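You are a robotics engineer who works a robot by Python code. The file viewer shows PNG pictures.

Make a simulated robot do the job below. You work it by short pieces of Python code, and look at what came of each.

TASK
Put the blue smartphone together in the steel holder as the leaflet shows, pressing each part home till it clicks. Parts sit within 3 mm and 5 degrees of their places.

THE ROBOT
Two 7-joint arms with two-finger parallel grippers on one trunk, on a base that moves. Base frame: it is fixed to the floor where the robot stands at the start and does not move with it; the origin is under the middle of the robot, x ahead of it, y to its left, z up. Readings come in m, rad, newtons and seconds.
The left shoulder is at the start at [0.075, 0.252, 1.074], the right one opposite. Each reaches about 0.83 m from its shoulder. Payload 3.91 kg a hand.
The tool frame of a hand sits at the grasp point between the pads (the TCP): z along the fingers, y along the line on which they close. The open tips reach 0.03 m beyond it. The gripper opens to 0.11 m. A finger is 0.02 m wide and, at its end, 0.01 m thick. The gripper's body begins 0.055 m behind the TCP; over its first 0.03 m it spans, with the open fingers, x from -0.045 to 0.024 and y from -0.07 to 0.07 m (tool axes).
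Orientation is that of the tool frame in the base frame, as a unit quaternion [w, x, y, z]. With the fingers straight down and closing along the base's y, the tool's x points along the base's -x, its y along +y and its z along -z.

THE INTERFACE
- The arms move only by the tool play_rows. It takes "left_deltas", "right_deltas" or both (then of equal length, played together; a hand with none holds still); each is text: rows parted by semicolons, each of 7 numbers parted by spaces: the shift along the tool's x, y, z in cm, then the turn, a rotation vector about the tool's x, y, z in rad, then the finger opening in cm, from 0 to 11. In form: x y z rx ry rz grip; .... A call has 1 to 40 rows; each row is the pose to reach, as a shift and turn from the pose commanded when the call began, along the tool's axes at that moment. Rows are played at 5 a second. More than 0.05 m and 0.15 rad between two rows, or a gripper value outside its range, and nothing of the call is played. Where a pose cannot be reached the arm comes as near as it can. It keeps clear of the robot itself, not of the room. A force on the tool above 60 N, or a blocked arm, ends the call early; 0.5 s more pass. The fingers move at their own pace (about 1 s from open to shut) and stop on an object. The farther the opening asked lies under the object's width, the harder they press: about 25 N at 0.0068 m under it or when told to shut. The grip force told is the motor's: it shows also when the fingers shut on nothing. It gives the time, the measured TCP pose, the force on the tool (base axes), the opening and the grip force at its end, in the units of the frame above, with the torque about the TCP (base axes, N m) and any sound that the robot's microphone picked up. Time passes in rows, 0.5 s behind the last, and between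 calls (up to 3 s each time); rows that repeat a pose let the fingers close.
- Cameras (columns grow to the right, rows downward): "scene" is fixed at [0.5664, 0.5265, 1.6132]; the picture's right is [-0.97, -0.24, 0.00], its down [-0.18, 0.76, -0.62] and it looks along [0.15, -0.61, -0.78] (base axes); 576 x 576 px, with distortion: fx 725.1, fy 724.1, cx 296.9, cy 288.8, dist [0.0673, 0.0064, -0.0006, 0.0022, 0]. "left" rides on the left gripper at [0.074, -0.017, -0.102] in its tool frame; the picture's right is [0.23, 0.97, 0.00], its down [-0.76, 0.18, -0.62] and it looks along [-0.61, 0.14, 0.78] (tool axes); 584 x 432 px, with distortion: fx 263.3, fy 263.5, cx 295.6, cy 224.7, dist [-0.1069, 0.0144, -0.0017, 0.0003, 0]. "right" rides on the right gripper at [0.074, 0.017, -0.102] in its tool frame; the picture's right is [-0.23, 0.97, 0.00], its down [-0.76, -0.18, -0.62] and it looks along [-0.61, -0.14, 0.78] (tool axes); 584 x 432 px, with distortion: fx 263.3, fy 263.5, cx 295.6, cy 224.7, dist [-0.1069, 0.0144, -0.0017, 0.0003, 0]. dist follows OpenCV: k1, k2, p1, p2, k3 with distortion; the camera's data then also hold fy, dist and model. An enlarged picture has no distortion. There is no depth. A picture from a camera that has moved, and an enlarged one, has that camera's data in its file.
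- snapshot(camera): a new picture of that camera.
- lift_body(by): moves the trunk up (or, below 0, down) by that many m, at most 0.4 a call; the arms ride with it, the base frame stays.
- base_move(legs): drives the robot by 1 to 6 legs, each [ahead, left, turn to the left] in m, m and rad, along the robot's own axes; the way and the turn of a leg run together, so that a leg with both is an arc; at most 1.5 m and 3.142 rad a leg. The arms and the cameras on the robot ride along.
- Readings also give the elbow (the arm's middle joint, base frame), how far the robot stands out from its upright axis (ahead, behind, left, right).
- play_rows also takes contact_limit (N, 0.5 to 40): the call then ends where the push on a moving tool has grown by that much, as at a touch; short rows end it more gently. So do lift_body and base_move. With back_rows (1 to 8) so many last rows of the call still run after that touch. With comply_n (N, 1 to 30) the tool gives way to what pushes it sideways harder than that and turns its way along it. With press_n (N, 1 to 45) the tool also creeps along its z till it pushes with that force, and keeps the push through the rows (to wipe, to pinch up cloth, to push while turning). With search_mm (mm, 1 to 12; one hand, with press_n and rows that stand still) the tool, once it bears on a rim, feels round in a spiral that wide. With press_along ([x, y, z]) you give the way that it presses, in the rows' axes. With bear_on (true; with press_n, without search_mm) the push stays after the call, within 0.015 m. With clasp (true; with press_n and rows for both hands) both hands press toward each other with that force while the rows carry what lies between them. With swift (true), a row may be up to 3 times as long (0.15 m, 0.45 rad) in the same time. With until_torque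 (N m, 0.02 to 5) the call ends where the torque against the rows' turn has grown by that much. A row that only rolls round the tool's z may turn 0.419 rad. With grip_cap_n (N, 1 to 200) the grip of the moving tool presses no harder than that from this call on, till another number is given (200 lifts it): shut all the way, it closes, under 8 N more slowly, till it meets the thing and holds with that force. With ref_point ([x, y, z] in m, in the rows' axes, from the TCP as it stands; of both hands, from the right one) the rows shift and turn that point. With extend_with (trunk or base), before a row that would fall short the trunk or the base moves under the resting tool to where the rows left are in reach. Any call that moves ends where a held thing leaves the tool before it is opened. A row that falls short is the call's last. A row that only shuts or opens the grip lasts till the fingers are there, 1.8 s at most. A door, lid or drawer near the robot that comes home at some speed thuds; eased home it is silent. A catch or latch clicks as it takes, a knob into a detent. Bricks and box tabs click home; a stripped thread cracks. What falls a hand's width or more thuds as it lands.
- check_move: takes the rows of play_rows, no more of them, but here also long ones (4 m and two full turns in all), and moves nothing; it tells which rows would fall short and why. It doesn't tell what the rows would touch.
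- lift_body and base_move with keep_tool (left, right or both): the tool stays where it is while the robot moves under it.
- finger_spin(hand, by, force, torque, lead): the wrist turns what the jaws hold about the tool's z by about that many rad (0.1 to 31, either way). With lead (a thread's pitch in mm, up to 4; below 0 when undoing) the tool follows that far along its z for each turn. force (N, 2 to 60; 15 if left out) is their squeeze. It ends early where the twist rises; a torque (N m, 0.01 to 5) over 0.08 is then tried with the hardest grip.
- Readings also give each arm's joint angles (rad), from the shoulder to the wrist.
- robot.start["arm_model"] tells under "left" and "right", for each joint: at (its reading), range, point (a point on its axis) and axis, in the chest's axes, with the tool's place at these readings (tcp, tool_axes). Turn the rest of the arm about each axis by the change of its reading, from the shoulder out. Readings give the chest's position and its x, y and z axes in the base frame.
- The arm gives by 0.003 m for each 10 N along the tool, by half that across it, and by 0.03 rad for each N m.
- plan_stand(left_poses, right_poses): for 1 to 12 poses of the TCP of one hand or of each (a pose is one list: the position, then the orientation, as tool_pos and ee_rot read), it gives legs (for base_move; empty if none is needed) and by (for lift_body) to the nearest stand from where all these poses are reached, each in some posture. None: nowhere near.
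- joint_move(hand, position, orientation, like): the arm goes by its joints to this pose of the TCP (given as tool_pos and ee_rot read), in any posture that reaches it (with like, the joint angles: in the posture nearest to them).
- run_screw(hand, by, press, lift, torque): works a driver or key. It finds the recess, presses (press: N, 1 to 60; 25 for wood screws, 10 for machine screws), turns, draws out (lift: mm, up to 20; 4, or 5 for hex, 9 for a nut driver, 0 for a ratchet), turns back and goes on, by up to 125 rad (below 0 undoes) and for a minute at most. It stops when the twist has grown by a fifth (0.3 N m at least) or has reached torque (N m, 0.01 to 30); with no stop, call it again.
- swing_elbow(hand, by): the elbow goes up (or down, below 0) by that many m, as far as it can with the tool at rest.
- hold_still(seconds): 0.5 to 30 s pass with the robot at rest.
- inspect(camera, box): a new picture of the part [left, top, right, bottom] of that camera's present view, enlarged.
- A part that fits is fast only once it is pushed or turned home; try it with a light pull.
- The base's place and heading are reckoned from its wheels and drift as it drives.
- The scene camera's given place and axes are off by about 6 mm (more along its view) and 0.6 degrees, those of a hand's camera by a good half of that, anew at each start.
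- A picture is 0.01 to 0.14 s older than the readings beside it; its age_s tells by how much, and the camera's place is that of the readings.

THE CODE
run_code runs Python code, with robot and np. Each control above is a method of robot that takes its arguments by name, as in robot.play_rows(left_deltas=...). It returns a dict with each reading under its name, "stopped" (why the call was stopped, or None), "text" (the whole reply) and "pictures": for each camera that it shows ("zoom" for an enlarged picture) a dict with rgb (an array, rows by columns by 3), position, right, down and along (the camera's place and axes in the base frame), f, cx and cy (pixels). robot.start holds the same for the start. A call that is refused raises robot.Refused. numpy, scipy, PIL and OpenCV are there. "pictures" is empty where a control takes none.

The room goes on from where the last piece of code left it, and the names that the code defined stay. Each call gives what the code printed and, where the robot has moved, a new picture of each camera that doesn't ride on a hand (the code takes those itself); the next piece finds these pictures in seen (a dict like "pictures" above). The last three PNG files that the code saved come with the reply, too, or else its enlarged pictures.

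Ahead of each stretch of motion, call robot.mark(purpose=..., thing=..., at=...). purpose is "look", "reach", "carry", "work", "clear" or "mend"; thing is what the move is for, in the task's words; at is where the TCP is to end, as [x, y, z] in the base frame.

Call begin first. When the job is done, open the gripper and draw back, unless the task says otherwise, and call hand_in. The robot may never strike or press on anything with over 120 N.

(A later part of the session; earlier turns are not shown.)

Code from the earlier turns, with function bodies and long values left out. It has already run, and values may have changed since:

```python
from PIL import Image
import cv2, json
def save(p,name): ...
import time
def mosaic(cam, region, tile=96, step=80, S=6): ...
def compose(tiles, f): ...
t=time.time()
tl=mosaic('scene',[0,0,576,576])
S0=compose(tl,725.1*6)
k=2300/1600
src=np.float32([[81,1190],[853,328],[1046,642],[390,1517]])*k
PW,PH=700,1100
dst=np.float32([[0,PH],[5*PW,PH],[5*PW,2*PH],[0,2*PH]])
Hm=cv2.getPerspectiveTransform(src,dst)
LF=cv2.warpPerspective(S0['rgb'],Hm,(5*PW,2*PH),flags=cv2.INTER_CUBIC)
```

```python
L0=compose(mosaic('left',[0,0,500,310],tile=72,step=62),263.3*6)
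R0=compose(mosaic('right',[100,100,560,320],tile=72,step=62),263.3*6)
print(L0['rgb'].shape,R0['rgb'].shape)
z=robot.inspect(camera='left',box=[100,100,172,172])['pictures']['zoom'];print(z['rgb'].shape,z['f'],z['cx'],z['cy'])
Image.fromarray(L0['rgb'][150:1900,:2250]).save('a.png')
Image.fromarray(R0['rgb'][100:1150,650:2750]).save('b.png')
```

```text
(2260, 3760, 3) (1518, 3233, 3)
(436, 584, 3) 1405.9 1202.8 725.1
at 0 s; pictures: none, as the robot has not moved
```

View /workdir/runs/start0/a.png

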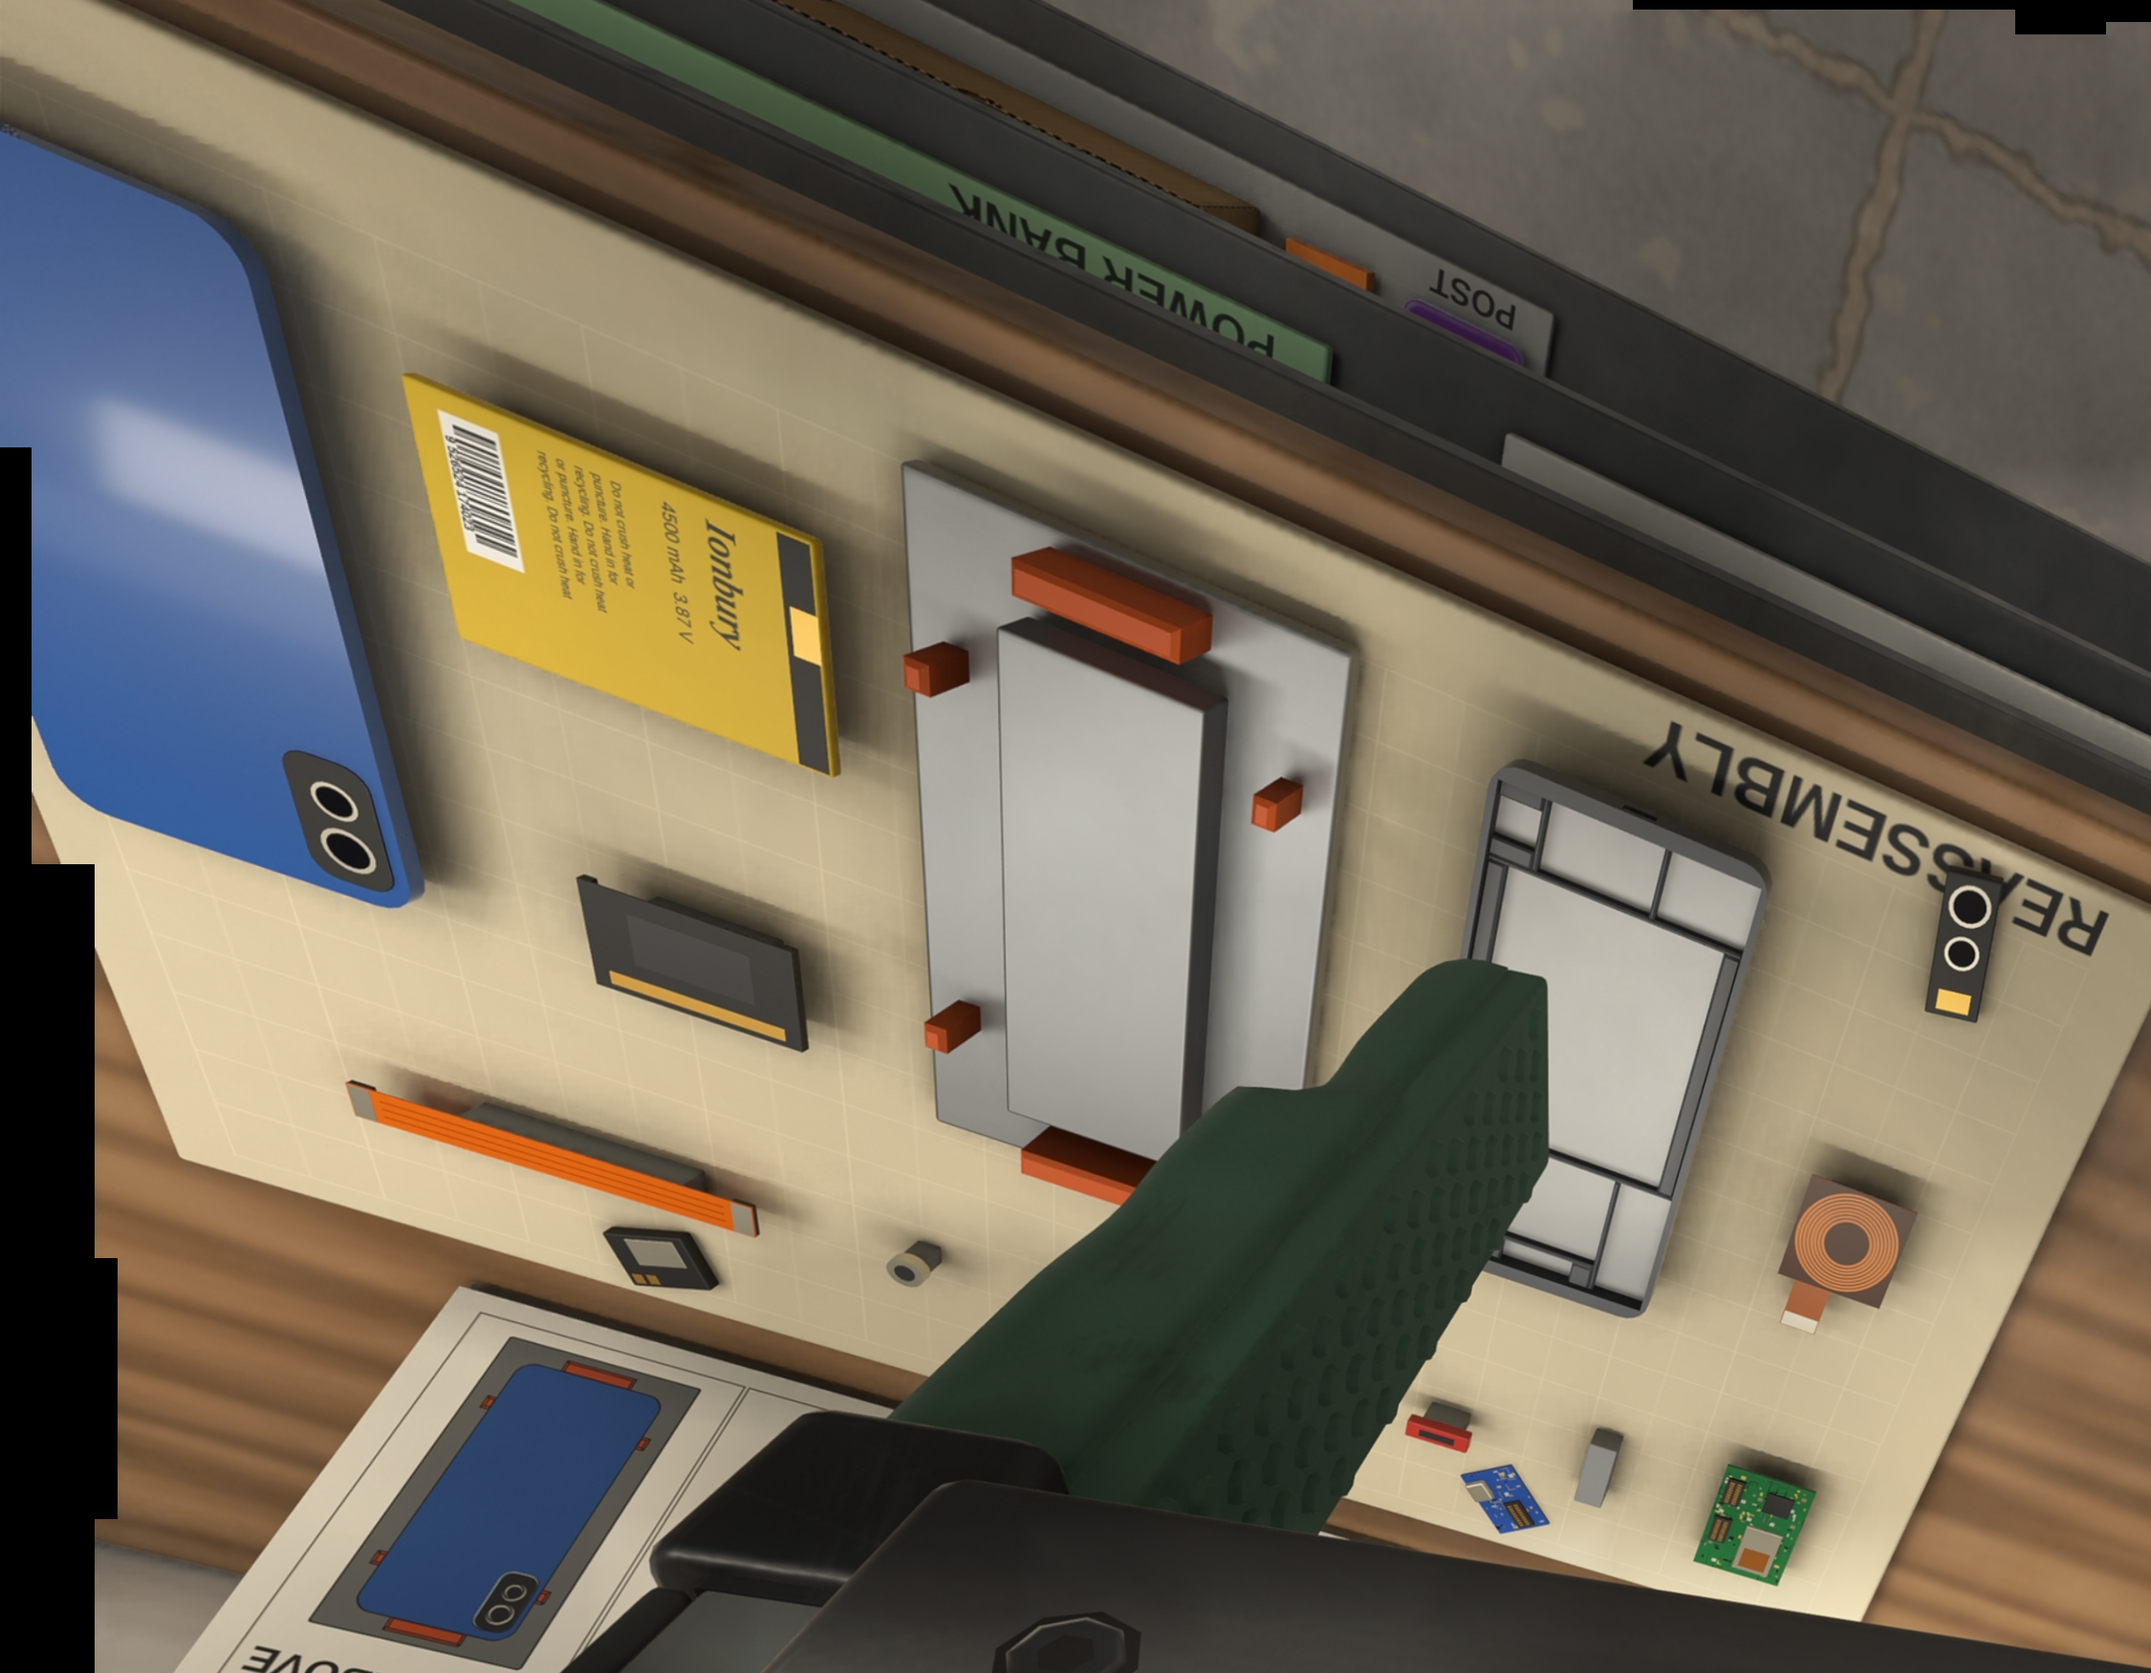

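View /workdir/runs/start0/b.png

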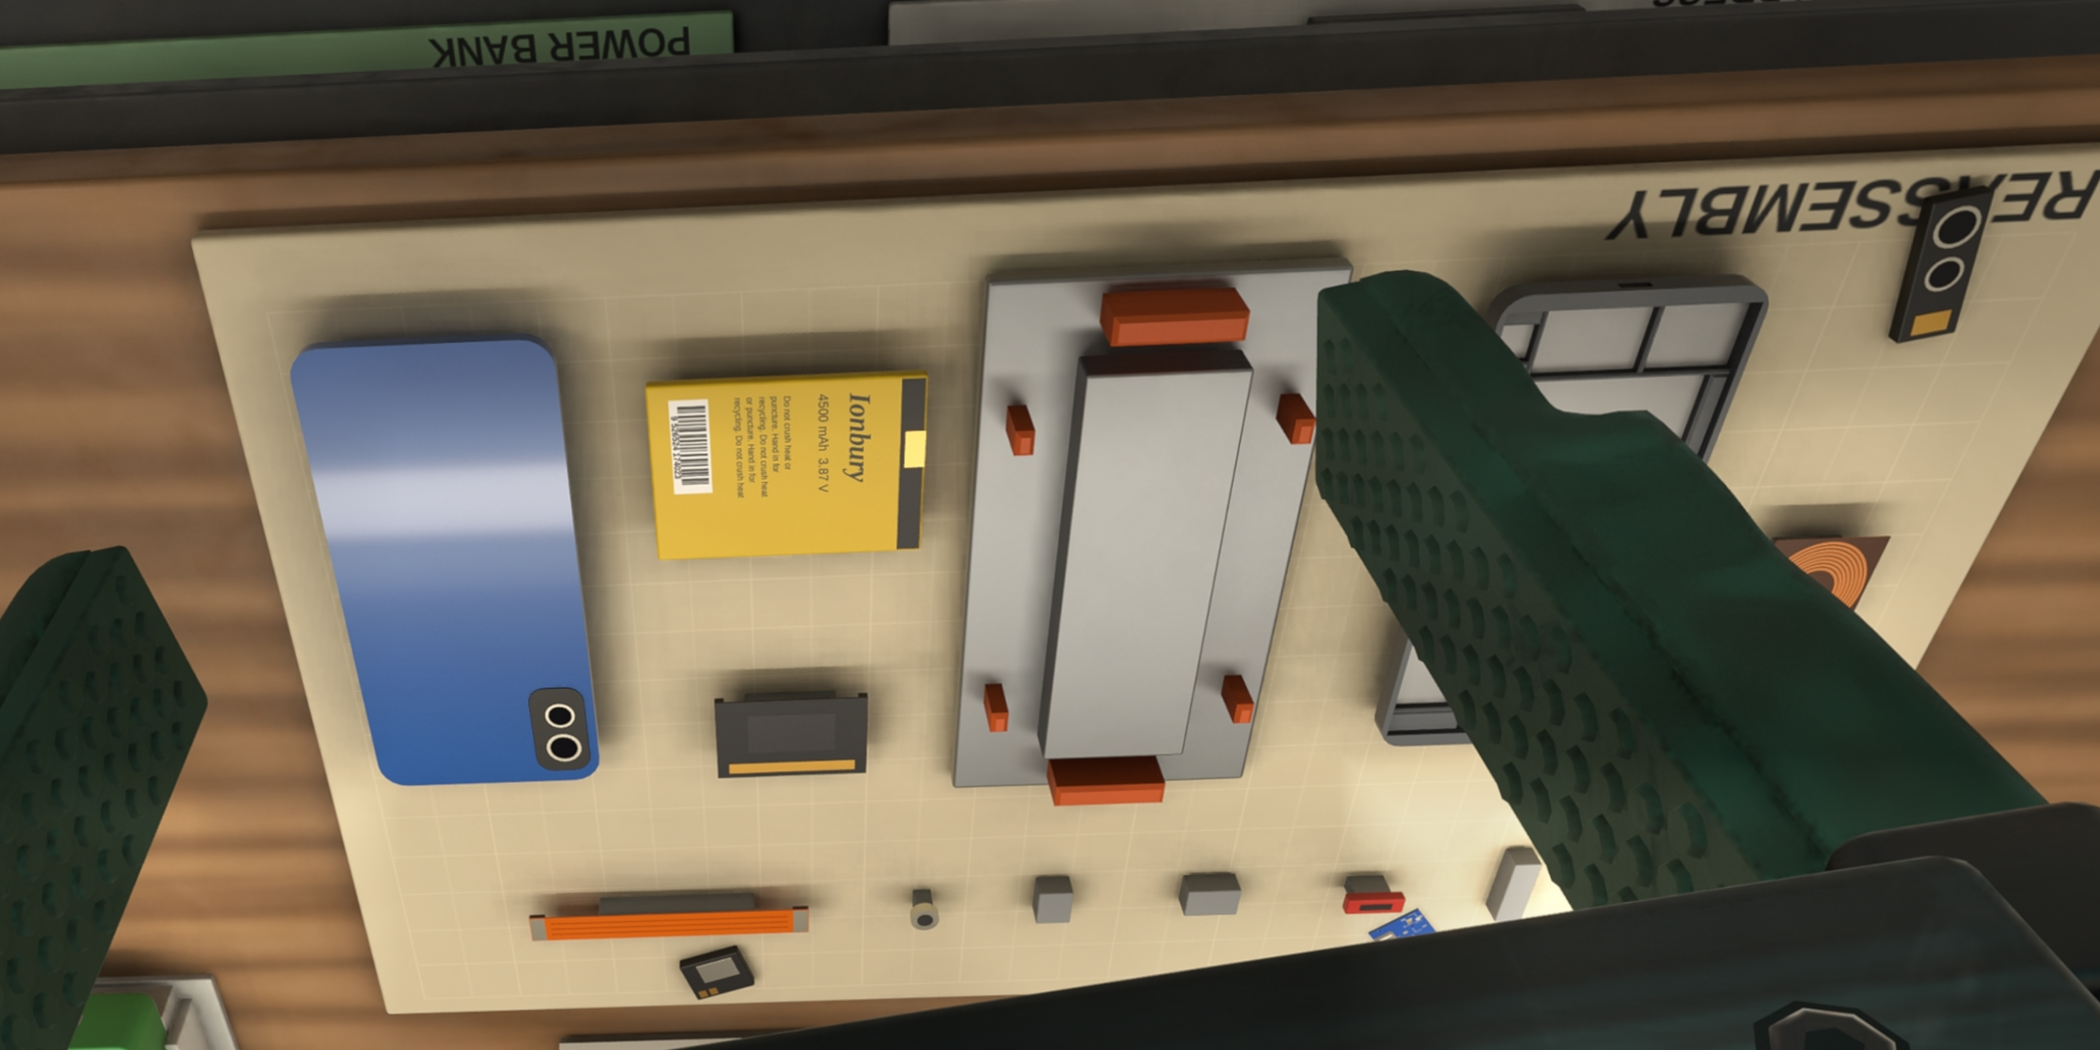

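```python
from scipy.spatial.transform import Rotation as Rot
from scipy.optimize import least_squares
np.set_printoptions(precision=4,suppress=True,linewidth=160)
def camR(p):
    M=np.array([p['right'],p['down'],p['along']]).T
    u,s,vt=np.linalg.svd(M); return u@vt
for p in (S0,L0,R0):
    p['R0']=camR(p); p['t0']=np.array(p['position']); p['R']=p['R0'].copy(); p['t']=p['t0'].copy()
def proj(p,X,R=None,t=None):
    R=p['R'] if R is None else R; t=p['t'] if t is None else t
    c=(np.asarray(X)-t)@R
    return np.stack([p['f']*c[...,0]/c[...,2]+p['cx'],p['f']*c[...,1]/c[...,2]+p['cy']],-1)
def ray(p,uv):
    uv=np.asarray(uv,float)
    d=np.stack([(uv[...,0]-p['cx'])/p['f'],(uv[...,1]-p['cy'])/p['f'],np.ones(uv.shape[:-1])],-1)@p['R'].T
    return d/np.linalg.norm(d,axis=-1,keepdims=True)
def onz(p,uv,z):
    d=ray(p,uv); return p['t']+d*((z-p['t'][2])/d[...,2:3])
def tri(obs):
    A=np.zeros((3,3));b=np.zeros(3)
    for p,uv in obs:
        d=ray(p,uv);M=np.eye(3)-np.outer(d,d);A+=M;b+=M@p['t']
    return np.linalg.solve(A,b)
sb=lambda x,y:(0,np.array([x+1400,y+750.]))
sc=lambda x,y:(0,np.array([x+650,y+1800.]))
la=lambda x,y:(1,np.array([x*2250/2184,y*1750/1699+150]))
rb=lambda x,y:(2,np.array([x+650,y+100.]))
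P={'mat':[sb(344,28),la(183,1176),rb(387,1013)],
'bat1':[sb(1007,596),la(469,648),rb(659,559)],'bat2':[sb(1262,679),la(409,381),rb(646,385)],'bat3':[sb(872,856),la(846,789),rb(922,549)],'bat4':[sb(1138,948),la(826,552),rb(927,376)],
'h1':[sb(436,855),la(1024,1128),rb(1046,757)],'h2':[sb(1076,1083),la(1013,638),rb(1086,376)],'h3':[sb(995,1261),la(1222,722),rb(1252,370)],'h4':[sb(340,1017),rb(1183,753)],
'sh1':[sb(601,517),la(606,998),rb(718,777)],'sh2':[sb(736,563),la(586,892),rb(714,702)],'sh3':[sb(507,675),la(815,1068),rb(866,772)],'sh4':[sb(645,720),la(803,966),rb(868,697)],
'motor':[sb(159.5,637),la(918,1293),rb(925,920)],'cl1':[sb(764,381),la(353,864),rb(564,747)],'cl2':[sb(821,400),la(339,813),rb(560,715)],
'cam1':[sc(1484,1171),la(2000,920),rb(1957,227)],'cam2':[sc(1404,1151),la(1991,968),rb(1944,274)],'coil':[sc(874,890),la(1875,1262)],
'mb1':[sc(144,507),la(1720,1585)],'mb2':[sc(383,611),la(1755,1487)],'mb3':[sc(287,757),la(1844,1516)],'mb4':[sc(46,650),la(1805,1610)],
'spk':[sb(189,389),la(666,1272),rb(717,970)],'ear':[sc(524,156),la(1458,1460),rb(1376,907)],
'sb1':[sc(239,203),la(1524,1557)],'sb2':[sc(389,176),la(1483,1498),rb(1369,932)],'sb3':[sc(402,261),la(1534,1488),rb(1418,909)],'sb4':[sc(249,289),la(1573,1547)]}
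cams=[S0,L0,R0];names=list(P)
X0=np.array([tri([(cams[i],uv) for i,uv in P[n]]) for n in names])
def res(x):
    r=[]
    Rs=[Rot.from_rotvec(x[6*i:6*i+3]).as_matrix()@cams[i]['R0'] for i in range(3)]
    ts=[cams[i]['t0']+x[6*i+3:6*i+6] for i in range(3)]
    X=x[18:].reshape(-1,3)
    for j,n in enumerate(names):
        for i,uv in P[n]: r+=list((proj(cams[i],X[j],Rs[i],ts[i])-uv)/1.0)
    for i,(a,b) in enumerate([(0.008,0.006),(0.004,0.002),(0.004,0.002)]):
        r+=list(x[6*i:6*i+3]/a)+list(x[6*i+3:6*i+6]/b)
    return np.array(r)
s=least_squares(res,np.r_[np.zeros(18),X0.ravel()],x_scale=1e-3)
print(s.x[:18].reshape(3,6),np.sqrt(np.mean(s.fun[:-18]**2)),np.abs(s.fun).max())
for i in range(3):
    cams[i]['R']=Rot.from_rotvec(s.x[6*i:6*i+3]).as_matrix()@cams[i]['R0'];cams[i]['t']=cams[i]['t0']+s.x[6*i+3:6*i+6]
XP=dict(zip(names,s.x[18:].reshape(-1,3)))
for n in names: print(n,XP[n])
```

```text
[[ 0.0106 -0.0031  0.0167  0.0029 -0.0065 -0.0118]
 [ 0.0013  0.0017  0.0002  0.0014  0.002   0.001 ]
 [-0.0029 -0.0021 -0.0018 -0.0017 -0.0013  0.0003]] 0.4534084189769979 2.0862220301771544
mat [ 0.8006 -0.3273  0.8732]
bat1 [ 0.6028 -0.1584  0.8884]
bat2 [ 0.5444 -0.1476  0.8883]
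bat3 [ 0.6178 -0.0763  0.8892]
bat4 [ 0.5598 -0.0658  0.8887]
h1 [ 0.706  -0.0471  0.8971]
h2 [ 0.5669 -0.0214  0.8967]
h3 [0.5755 0.0253 0.8967]
h4 [ 0.7147 -0.0007  0.8969]
sh1 [ 0.6959 -0.1607  0.8875]
sh2 [ 0.6635 -0.1545  0.8873]
sh3 [ 0.7055 -0.1089  0.8876]
sh4 [ 0.6729 -0.1029  0.8879]
motor [ 0.7823 -0.0992  0.8889]
cl1 [ 0.6682 -0.2097  0.8905]
cl2 [ 0.6542 -0.207   0.8904]
cam1 [0.5857 0.2227 0.8815]
cam2 [0.5997 0.2226 0.8814]
coil [0.7008 0.2018 0.8879]
mb1 [0.8571 0.1606 0.8866]
mb2 [0.8055 0.1703 0.8866]
mb3 [0.8117 0.2029 0.8868]
mb4 [0.8631 0.1933 0.8864]
spk [ 0.8007 -0.1854  0.879 ]
ear [0.8134 0.0683 0.8901]
sb1 [0.8699 0.0849 0.8762]
sb2 [0.8431 0.0708 0.8757]
sb3 [0.8335 0.0894 0.8758]
sb4 [0.8605 0.1034 0.8757]
at 0 s; pictures: none, as the robot has not moved
```

```python
def Rz(a): return np.array([[np.cos(a),-np.sin(a),0],[np.sin(a),np.cos(a),0],[0,0,1]])
def ortho(p,c,yaw,w,h,s=10,grid=5,Rm=None,lab=True):
    # local a (up in picture) , b (left in picture); w along b, h along a in mm ; s px/mm
    Rm=Rz(yaw) if Rm is None else Rm
    W,H=int(w*s),int(h*s)
    jj,ii=np.meshgrid(np.arange(W),np.arange(H))
    a=(H/2-ii)/s/1e3;b=(W/2-jj)/s/1e3
    X=np.asarray(c)+a[...,None]*Rm[:,0]+b[...,None]*Rm[:,1]
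    uv=proj(p,X).astype(np.float32)
    im=cv2.remap(np.ascontiguousarray(p['rgb']),uv[...,0],uv[...,1],cv2.INTER_CUBIC)
    if grid:
        for g in np.arange(-200,201,grid):
            x=int(round(W/2-g*s));y=int(round(H/2-g*s))
            if 0<=x<W:
                cv2.line(im,(x,0),(x,8),(255,0,0),1);cv2.line(im,(x,H-8),(x,H),(255,0,0),1)
                if lab: cv2.putText(im,str(g),(x-8,20),0,0.35,(255,0,0),1)
            if 0<=y<H:
                cv2.line(im,(0,y),(8,y),(255,0,0),1);cv2.line(im,(W-8,y),(W,y),(255,0,0),1)
                if lab: cv2.putText(im,str(g),(10,y+4),0,0.35,(255,0,0),1)
    return im
cnt=[0]
def show(im,gam=1):
    cnt[0]+=1
    if gam!=1: im=(255*(im/255.)**gam).astype(np.uint8)
    Image.fromarray(im).save('v%d.png'%cnt[0])
yaw0=np.arctan2(*(XP['h1']-XP['h2'])[1::-1]);print(np.degrees(yaw0))
fr=[tri([(S0,sc(1675,526)[1]),(L0,la(1522,793)[1])]),tri([(S0,sc(1533,841)[1]),(L0,la(1793,903)[1]),(R0,rb(1763,302)[1])]),tri([(S0,sc(777,523)[1]),(L0,la(1665,1331)[1])])]
print(fr)
fc=(fr[0]+fr[2])/2
show(np.hstack([ortho(S0,fc,yaw0,85,165,9),ortho(L0,fc,yaw0,85,165,9)]),0.7)
show(ortho(S0,[0.72,0,0.874],0,750,500,2,grid=50))
```

```text
-10.438163926035386
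[array([0.5762, 0.0976, 0.8953]), array([0.5894, 0.1668, 0.8939]), array([0.7381, 0.1385, 0.8947])]
at 0 s; pictures: v1.png, v2.png
```

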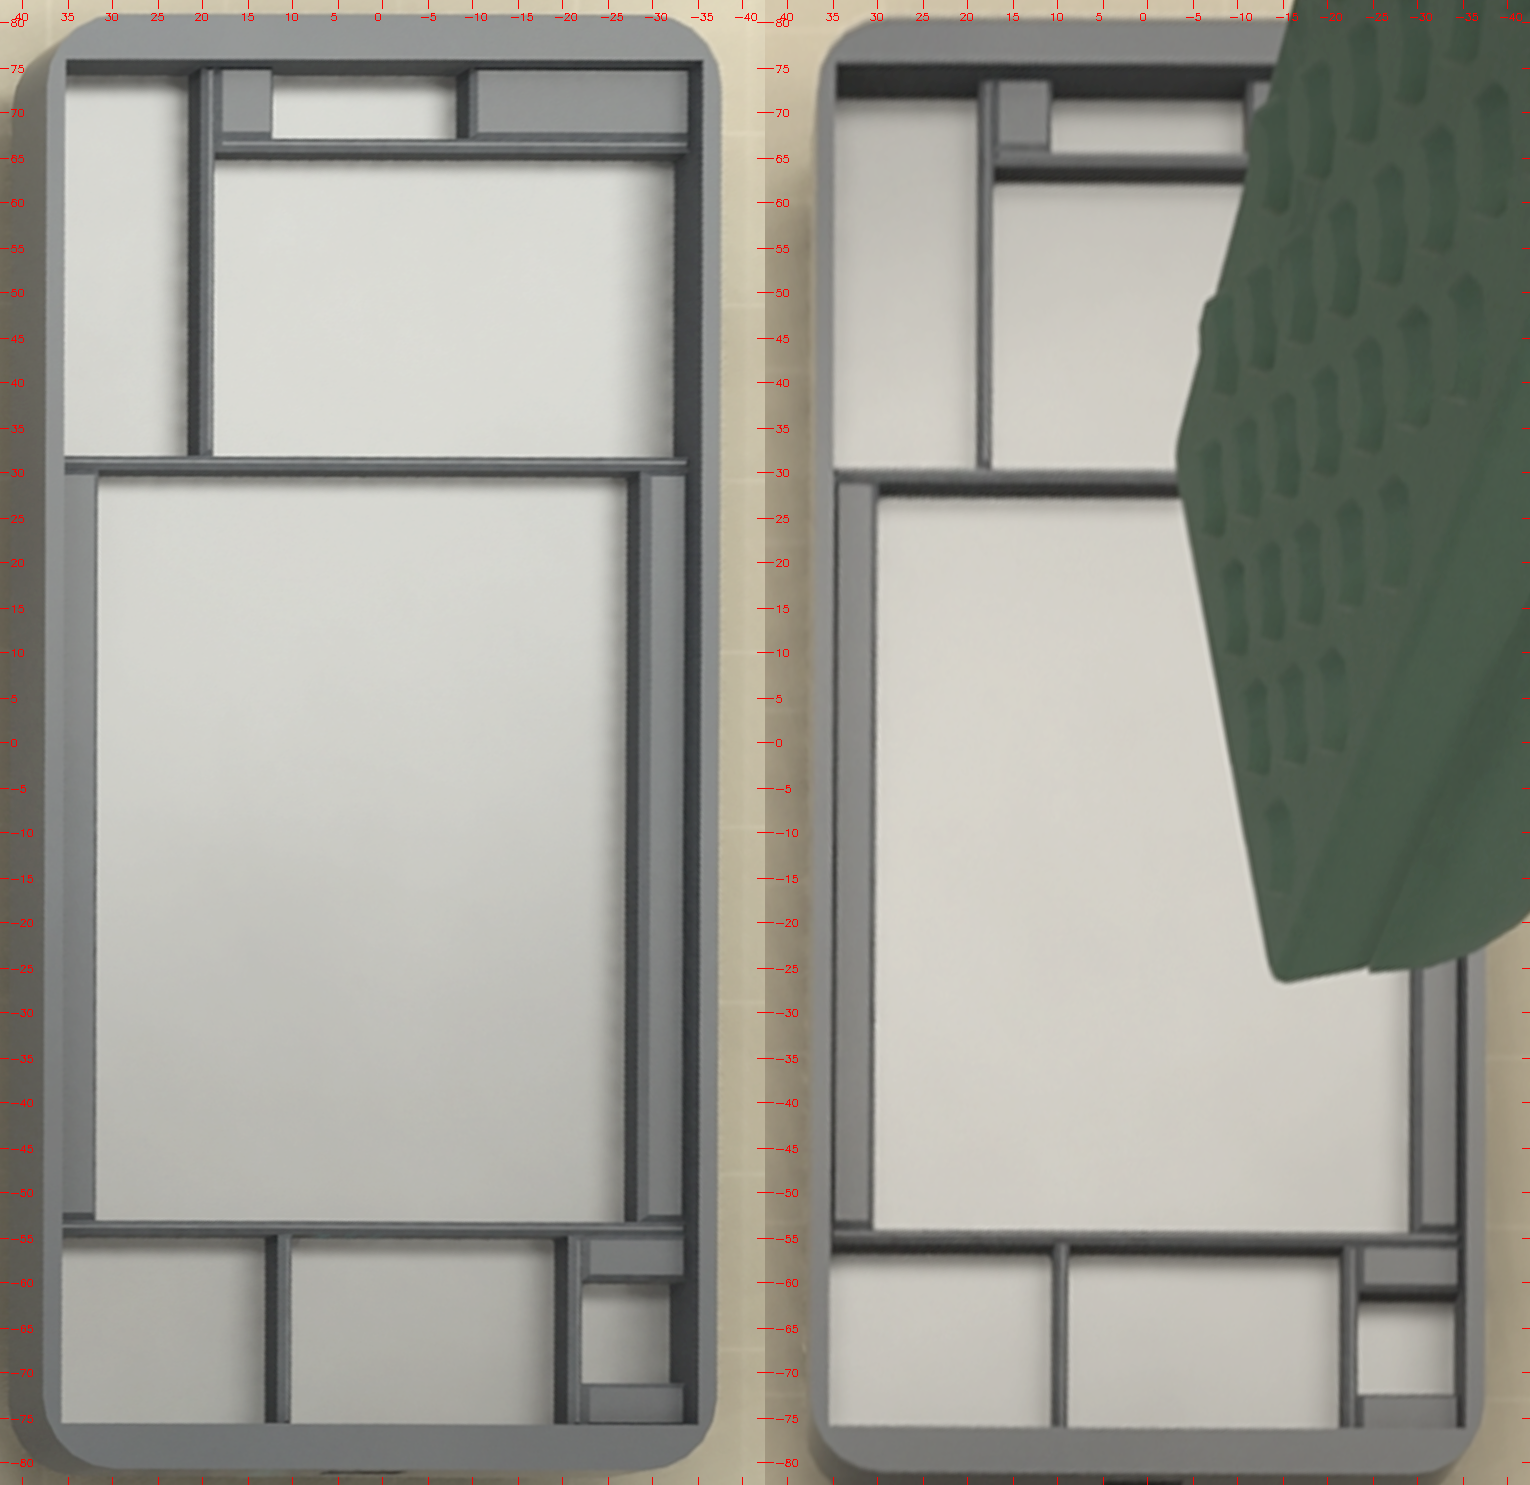

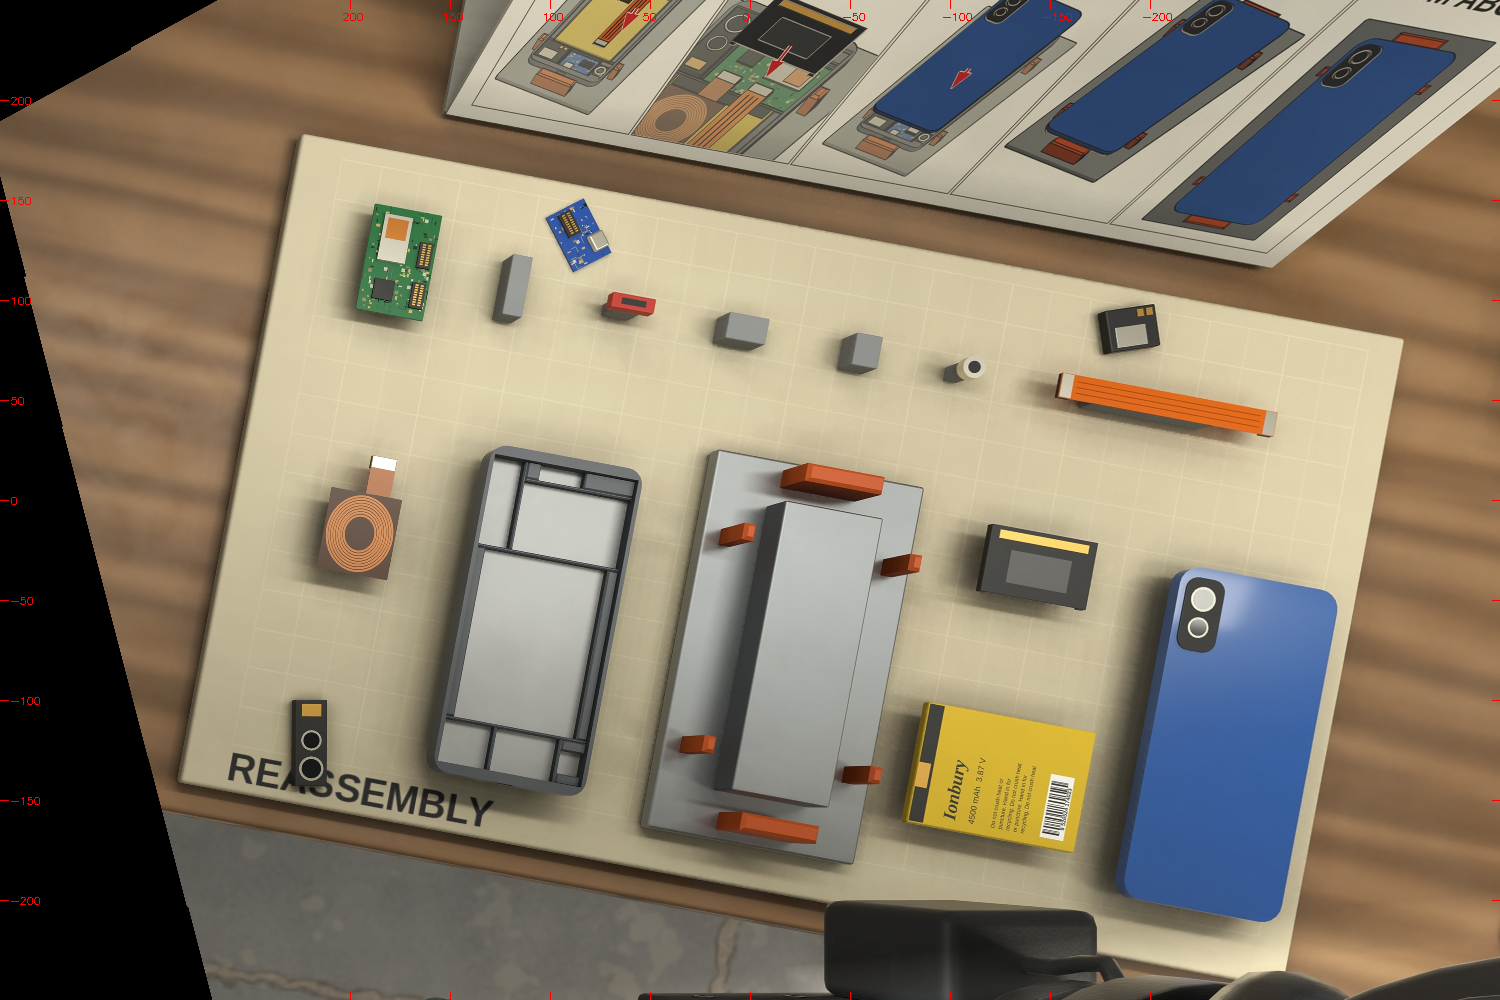

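```python
AM=robot.start['arm_model']
def fk(hand,q,cp,cR,allp=False):
    m=AM[hand];R=np.eye(3);t=np.zeros(3);pts=[]
    for i in range(7):
        ax=np.array(m['axis'][i]);ax/=np.linalg.norm(ax);p=np.array(m['point'][i])
        pts.append(cp+cR@(R@p+t))
        Ri=Rot.from_rotvec(ax*(q[i]-m['at'][i])).as_matrix()
        t=t+R@(p-Ri@p);R=R@Ri
    pos=cp+cR@(R@np.array(m['tcp'])+t);Rt=cR@R@np.array(m['tool_axes']).T
    return (pos,Rt,np.array(pts)) if allp else (pos,Rt)
st=robot.start
cp0=np.array(st['chest position']);cR0=np.array(st['chest axes']).T
for h in ('left','right'): print(fk(h,st[h+'_joint angles'],cp0,cR0,True))
D=np.diag([-1.,1,-1])
def Rt(psi): return Rz(np.radians(psi))@D
def quat(R): q=Rot.from_matrix(R).as_quat(); return [float(q[3]),float(q[0]),float(q[1]),float(q[2])]
def fromq(q): return Rot.from_quat([q[1],q[2],q[3],q[0]]).as_matrix()
def pose(p,psi): return [float(v) for v in p]+quat(Rt(psi))
PS=[([0.657,0.118,0.92],-10),([0.641,-0.012,0.93],-10),([0.641,-0.012,0.93],80),([0.641,-0.012,0.93],-100),([0.813,0.068,0.915],-10),([0.598,0.222,0.905],90),([0.834,0.182,0.912],80),([0.852,0.087,0.904],27),([0.80,-0.185,0.905],9),([0.58,-0.112,0.915],80),([0.60,-0.22,0.915],-10),([0.76,-0.2,0.915],80)]
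r=robot.plan_stand(right_poses=[pose(*a) for a in PS]);print(r['text'])
r=robot.plan_stand(left_poses=[pose(*a) for a in PS]);print(r['text'])
```

```text
(array([0.5037, 0.2487, 1.2092]), array([[-1.    , -0.0036,  0.0019],
       [-0.0036,  1.    , -0.0001],
       [-0.0019, -0.0001, -1.    ]]), array([[0.076 , 0.182 , 1.0732],
       [0.076 , 0.252 , 1.0732],
       [0.1374, 0.3114, 1.1248],
       [0.2959, 0.4259, 1.2549],
       [0.3723, 0.3846, 1.3099],
       [0.5034, 0.2486, 1.3992],
       [0.5034, 0.2486, 1.3442]]))
(array([ 0.4215, -0.0988,  1.2197]), array([[-1.    ,  0.0011,  0.0002],
       [ 0.001 ,  1.    , -0.0003],
       [-0.0002, -0.0004, -1.    ]]), array([[ 0.076 , -0.182 ,  1.0732],
       [ 0.076 , -0.252 ,  1.0732],
       [ 0.1507, -0.291 ,  1.1267],
       [ 0.3306, -0.3549,  1.2634],
       [ 0.3747, -0.2819,  1.3208],
       [ 0.4215, -0.0987,  1.4098],
       [ 0.4215, -0.0988,  1.3548]]))
legs: [[0.15, 0.15, 0.0], [0.0, 0.0, 0.524]]
by: -0.1
legs: [[0.15, -0.15, 0.0], [0.0, 0.0, -0.524]]
by: 0.0
at 0 s; pictures: scene
```

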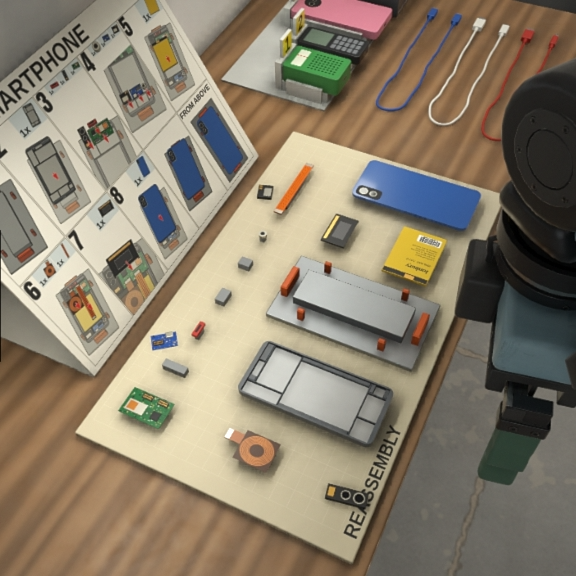

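```python
def toolpose(r,h='right'): return np.array(r[h+'_tool_pos']),fromq(r[h+'_ee_rot'])
def onplane(p,uv,x0,n):
    d=ray(p,uv); return p['t']+d*(np.dot(x0-p['t'],n)/np.dot(d,n))
for p,h,pts in ((L0,'left',[(la(1570,993)[1],-1),(la(1572,1180)[1],-1),(la(1340,1555)[1],-1)]),(R0,'right',[(rb(1318,291)[1],1),(rb(1317,490)[1],1),(rb(1570,905)[1],1),(rb(125,547)[1],-1),(rb(207,703)[1],-1)])):
    tp,tR=toolpose(st,h)
    for uv,sg in pts:
        print(h,(onplane(p,uv,tp+tR[:,1]*0.055*sg,tR[:,1])-tp)@tR*1e3)
tp,tR=toolpose(st,'right')
Rm=np.array([-tR[:,2],tR[:,0],tR[:,1]]).T
tl_,tRl=toolpose(st,'left');Rml=np.array([-tRl[:,2],tRl[:,0],tRl[:,1]]).T
show(np.hstack([ortho(R0,tp+tR[:,1]*0.055,0,50,80,10,Rm=Rm),ortho(R0,tp-tR[:,1]*0.055,0,50,80,10,Rm=Rm),ortho(S0,tl_-tRl[:,1]*0.055,0,50,80,10,Rm=Rml)]),0.5)
show(S0['rgb'][2100:3000,2700:3424],0.6)
```

```text
left [ 10.6359 -55.      29.6616]
left [ -8.4111 -55.      29.7885]
left [ -8.6837 -55.     -23.5237]
right [11.194  55.     26.6814]
right [-8.299  55.     26.5524]
right [ -8.1669  55.     -28.5673]
right [ 11.327  -55.      26.1181]
right [ -7.3792 -55.      25.8223]
at 0 s; pictures: v3.png, v4.png
```

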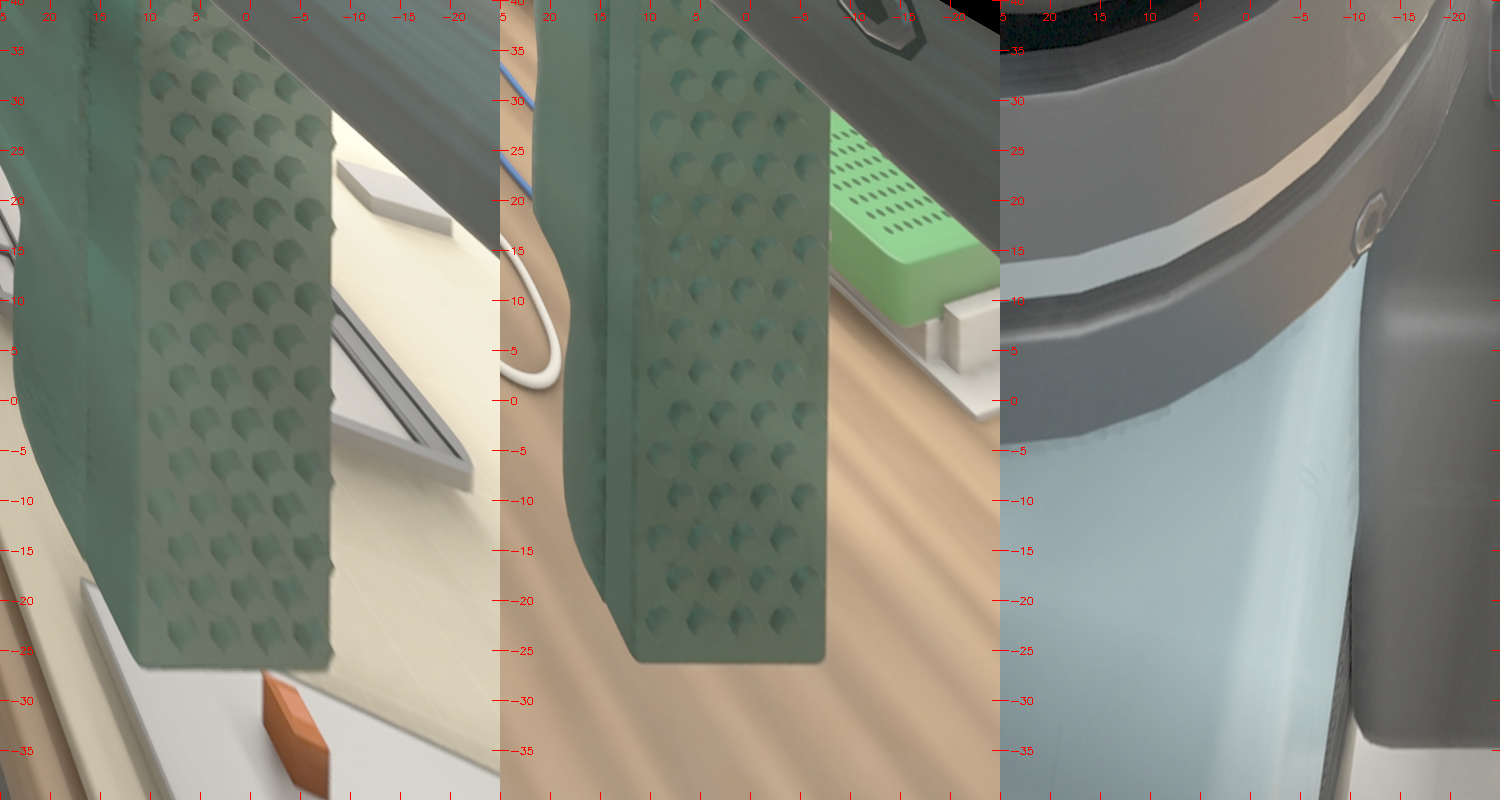

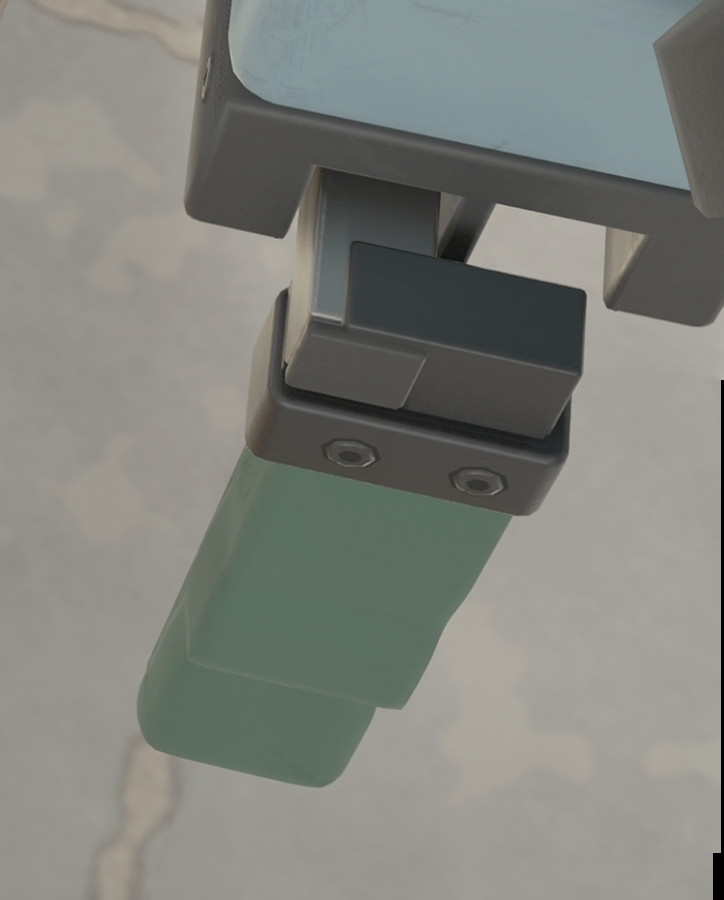

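```python
def mkfk(hand):
    m=AM[hand];ax=np.array(m['axis']);ax/=np.linalg.norm(ax,axis=1)[:,None];pt=np.array(m['point']);at=np.array(m['at'])
    K=[np.array([[0,-a[2],a[1]],[a[2],0,-a[0]],[-a[1],a[0],0]]) for a in ax];K2=[k@k for k in K]
    tcp=np.array(m['tcp']);TA=np.array(m['tool_axes']).T;I=np.eye(3)
    def f(q):
        R=I;t=np.zeros(3);ps=[];as_=[]
        for i in range(7):
            ps.append(R@pt[i]+t);as_.append(R@ax[i]);d=q[i]-at[i]
            Ri=I+np.sin(d)*K[i]+(1-np.cos(d))*K2[i]
            t=t+R@(pt[i]-Ri@pt[i]);R=R@Ri
        p=R@tcp+t;as_=np.array(as_);ps=np.array(ps)
        return p,R@TA,np.vstack([np.cross(as_,p-ps).T,as_.T]),ps
    return f
FK={h:mkfk(h) for h in AM}
def ik(hand,p,R,q0,cp,cR,it=60):
    rg=np.array(AM[hand]['range']);mid=rg.mean(1);hw=(rg[:,1]-rg[:,0])/2
    p=cR.T@(np.array(p)-cp);R=cR.T@R;q=np.array(q0,float)
    for k in range(it):
        pp,RR,J,ps=FK[hand](q)
        e=np.r_[p-pp,Rot.from_matrix(R@RR.T).as_rotvec()]
        Ji=J.T@np.linalg.inv(J@J.T+1e-4*np.eye(6))
        dq=Ji@e
        if k<it-8: dq=dq-(np.eye(7)-Ji@J)@(0.4*((q-mid)/hw)**7)
        dq*=min(1,0.3/np.abs(dq).max());q=np.clip(q+dq,rg[:,0],rg[:,1])
    return q,np.linalg.norm(e[:3])+0.1*np.linalg.norm(e[3:]),np.min(hw-np.abs(q-mid)),cp+cR@ps[3]
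locs={'hold':[0.641,-0.012,0.93],'htop':[0.70,-0.02,0.93],'hbot':[0.577,0,0.93],'frame':[0.657,0.118,0.92],'ear':[0.813,0.068,0.915],'cam':[0.598,0.222,0.905],'mb':[0.834,0.182,0.912],'sub':[0.852,0.087,0.904],'spk':[0.80,-0.185,0.905],'bat':[0.58,-0.112,0.915],'cover':[0.60,-0.22,0.915]}
psis=[-190,-145,-100,-55,-10,35,80,125,170]
for sx,sy,th in [(0.16,0.10,0.3),(0.17,0.13,0.0)]:
    cp=np.array([sx,sy,0])+Rz(th)@cp0;cR=Rz(th)@cR0
    print('stand',sx,sy,th,cp+cR@np.array([0.02,-0.252,0]))
    for n,p in locs.items():
        q0=ik('right',p,Rt(-10),st['right_joint angles'],cp,cR)
        out={}
        for seq in (psis[4:],psis[3::-1]):
            q=q0[0]
            for ps_ in seq:
                q,e,m,el=ik('right',p,Rt(ps_),q,cp,cR,40);out[ps_]='%5.2f'%m if e<1e-3 else '  -  '
        print('%6s'%n,' '.join(out[k] for k in psis),q0[0].round(2),q0[3].round(2))
```

```text
stand 0.16 0.1 0.3 [ 0.307  -0.1183  1.0732]
  hold  0.35  0.35  0.35  0.35  0.35  0.35   -     -     -   [ 2.3   1.01 -1.63  2.17 -1.44  1.6  -1.51] [ 0.58 -0.31  1.11]
  htop  0.41  0.41  0.41  0.41  0.41  0.40   -     -     -   [ 2.3   0.98 -1.65  1.96 -1.45  1.6  -1.69] [ 0.58 -0.3   1.11]
  hbot  0.15  0.15  0.15  0.15  0.15  0.15  0.14   -     -   [ 2.31  0.99 -1.61  2.37 -1.41  1.58 -1.29] [ 0.58 -0.31  1.11]
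 frame  0.49  0.49  0.49  0.49  0.49  0.48  0.05   -     -   [ 2.3   0.6  -1.68  1.89 -1.43  1.52 -1.39] [ 0.63 -0.19  1.12]
   ear  0.47  0.47  0.47  0.47  0.46  0.30   -     -     -   [ 2.26  0.58 -1.7   1.33 -1.45  1.54 -1.92] [ 0.63 -0.18  1.11]
   cam  0.55  0.54  0.54  0.54  0.54  0.53  0.26   -     -   [ 2.28  0.28 -1.69  1.79 -1.43  1.47 -1.18] [ 0.64 -0.08  1.12]
    mb  0.46  0.46  0.46  0.46  0.45  0.21   -     -     -   [ 2.22  0.19 -1.7   0.86 -1.42  1.55 -2.01] [ 0.63 -0.05  1.1 ]
   sub  0.47  0.47  0.47  0.47  0.47  0.16   -     -     -   [ 2.22  0.44 -1.7   1.06 -1.45  1.54 -2.06] [ 0.64 -0.14  1.1 ]
   spk  0.40  0.40  0.40  0.40  0.40   -     -     -     -   [ 2.2   1.18 -1.61  1.56 -1.54  1.6  -2.29] [ 0.54 -0.35  1.08]
   bat  0.06  0.06  0.06  0.06  0.06  0.06   -     -     -   [ 2.13  1.41 -1.46  2.45 -1.47  1.65 -1.63] [ 0.48 -0.4   1.08]
 cover  0.19  0.19  0.19  0.19  0.19  0.14   -     -     -   [ 1.68  1.74 -1.06  2.32 -1.47  1.58 -2.07] [ 0.39 -0.44  1.1 ]
stand 0.17 0.13 0.0 [ 0.246  -0.122   1.0732]
  hold  0.48  0.47  0.47  0.47  0.47  0.45   -     -     -   [ 2.32  0.64 -1.67  1.94 -1.41  1.53 -1.69] [ 0.52 -0.3   1.13]
  htop  0.47  0.47  0.47  0.47  0.47  0.36   -     -     -   [ 2.31  0.59 -1.69  1.7  -1.42  1.54 -1.86] [ 0.54 -0.28  1.12]
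  hbot  0.36  0.36  0.36  0.36  0.36  0.36   -     -     -   [ 2.33  0.66 -1.65  2.16 -1.4   1.53 -1.48] [ 0.52 -0.3   1.13]
 frame  0.52  0.52  0.52  0.52  0.52  0.50   -     -     -   [ 2.3   0.26 -1.69  1.66 -1.4   1.49 -1.58] [ 0.57 -0.18  1.13]
   ear  0.47  0.47  0.47  0.46  0.46  0.06   -     -     -   [ 2.23  0.12 -1.69  0.93 -1.42  1.55 -2.16] [ 0.58 -0.13  1.11]
   cam  0.38  0.38  0.38  0.38  0.38  0.38  0.06   -     -   [ 2.28 -0.02 -1.67  1.58 -1.41  1.46 -1.38] [ 0.57 -0.08  1.12]
    mb   -     -     -     -     -     -     -     -     -   [ 2.17 -0.4  -1.61  0.03 -1.5   1.61 -2.47] [0.56 0.   1.09]
   sub  0.22  0.22  0.22  0.22  0.22   -     -     -     -   [ 2.16 -0.18 -1.61  0.32 -1.51  1.59 -2.47] [ 0.57 -0.03  1.09]
   spk  0.46  0.46  0.46  0.46  0.45   -     -     -     -   [ 2.22  0.7  -1.68  1.23 -1.49  1.56 -2.44] [ 0.52 -0.31  1.1 ]
   bat  0.28  0.28  0.28  0.28  0.28  0.28   -     -     -   [ 2.27  1.02 -1.63  2.23 -1.47  1.57 -1.75] [ 0.44 -0.39  1.1 ]
 cover  0.38  0.38  0.38  0.38  0.38  0.10   -     -     -   [ 2.21  1.26 -1.57  2.11 -1.5   1.63 -2.12] [ 0.37 -0.43  1.08]
at 0 s; pictures: none, as the robot has not moved
```

```python
import pickle
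pickle.dump((S0,L0,R0),open('init.pkl','wb'))
sx,sy,th=0.085,0.09,0.6
cp=np.array([sx,sy,0])+Rz(th)@cp0;cR=Rz(th)@cR0
ok=True
for n,p in locs.items():
    q,e,m,el=ik('right',p,Rt(-10),st['right_joint angles'],cp,cR)
    print(n,round(e,4),round(m,2),q.round(2),el.round(2)); ok&=(e<1e-3 and m>0.08)
LOG=[]
def brief(r):
    global cur
    cur=r;LOG.append({k:v for k,v in r.items() if k!='pictures'})
    print('\n'.join(l for l in r['text'].split('\n') if not l.startswith(('left_','stands','chest axes','trunk travel'))))
if ok:
    robot.mark(purpose='reach',thing='phone frame',at=[0.657,0.118,0.915])
    brief(robot.base_move(legs=[[0.109,0.062,0.6]]))
```

```text
hold 0.0 0.31 [ 2.16  1.43 -1.45  2.14 -1.48  1.7  -1.64] [ 0.54 -0.3   1.08]
htop 0.0 0.32 [ 2.2   1.37 -1.51  1.92 -1.51  1.69 -1.81] [ 0.55 -0.29  1.08]
hbot 0.0 0.15 [ 2.15  1.44 -1.42  2.36 -1.44  1.69 -1.44] [ 0.53 -0.3   1.08]
frame 0.0 0.42 [ 2.27  1.02 -1.65  1.92 -1.48  1.59 -1.47] [ 0.6  -0.19  1.1 ]
ear 0.0 0.42 [ 2.24  0.96 -1.67  1.32 -1.5   1.59 -2.01] [ 0.61 -0.17  1.1 ]
cam 0.0 0.49 [ 2.26  0.72 -1.69  1.87 -1.47  1.52 -1.22] [ 0.62 -0.09  1.11]
mb 0.0 0.44 [ 2.22  0.59 -1.69  0.9  -1.46  1.57 -2.06] [ 0.62 -0.04  1.1 ]
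sub 0.0 0.44 [ 2.21  0.82 -1.67  1.04 -1.5   1.57 -2.15] [ 0.62 -0.12  1.09]
spk 0.0 0.36 [ 2.03  1.49 -1.4   1.43 -1.59  1.64 -2.43] [ 0.52 -0.32  1.07]
bat 0.0 0.13 [ 1.54  1.9  -0.98  2.38 -1.42  1.47 -1.84] [ 0.42 -0.38  1.13]
cover 0.0 0.31 [ 1.61  2.14 -1.18  2.2  -1.38  1.38 -2.27] [ 0.35 -0.39  1.16]
time_s: 2.2
right_tool_pos: [0.4843, 0.2483, 1.2215]
right_ee_rot: [0.0, -0.299, 0.954, 0.001]
right_wrist_force: [-0.2, -0.2, -0.6]
right_wrist_torque: [0.01, 0.0, 0.0]
right_finger_gap: 0.1098
right_gripper_force: 0.1
right_joint angles: [2.742, 0.403, -1.353, 1.517, -0.967, 2.011, -1.82]
right_elbow: [0.5587, -0.0136, 1.2634]
robot x, y, heading: [0.0859, 0.0886, 0.612]
chest position: [0.1308, 0.1203, 1.0853]
at 2 s; pictures: scene
```

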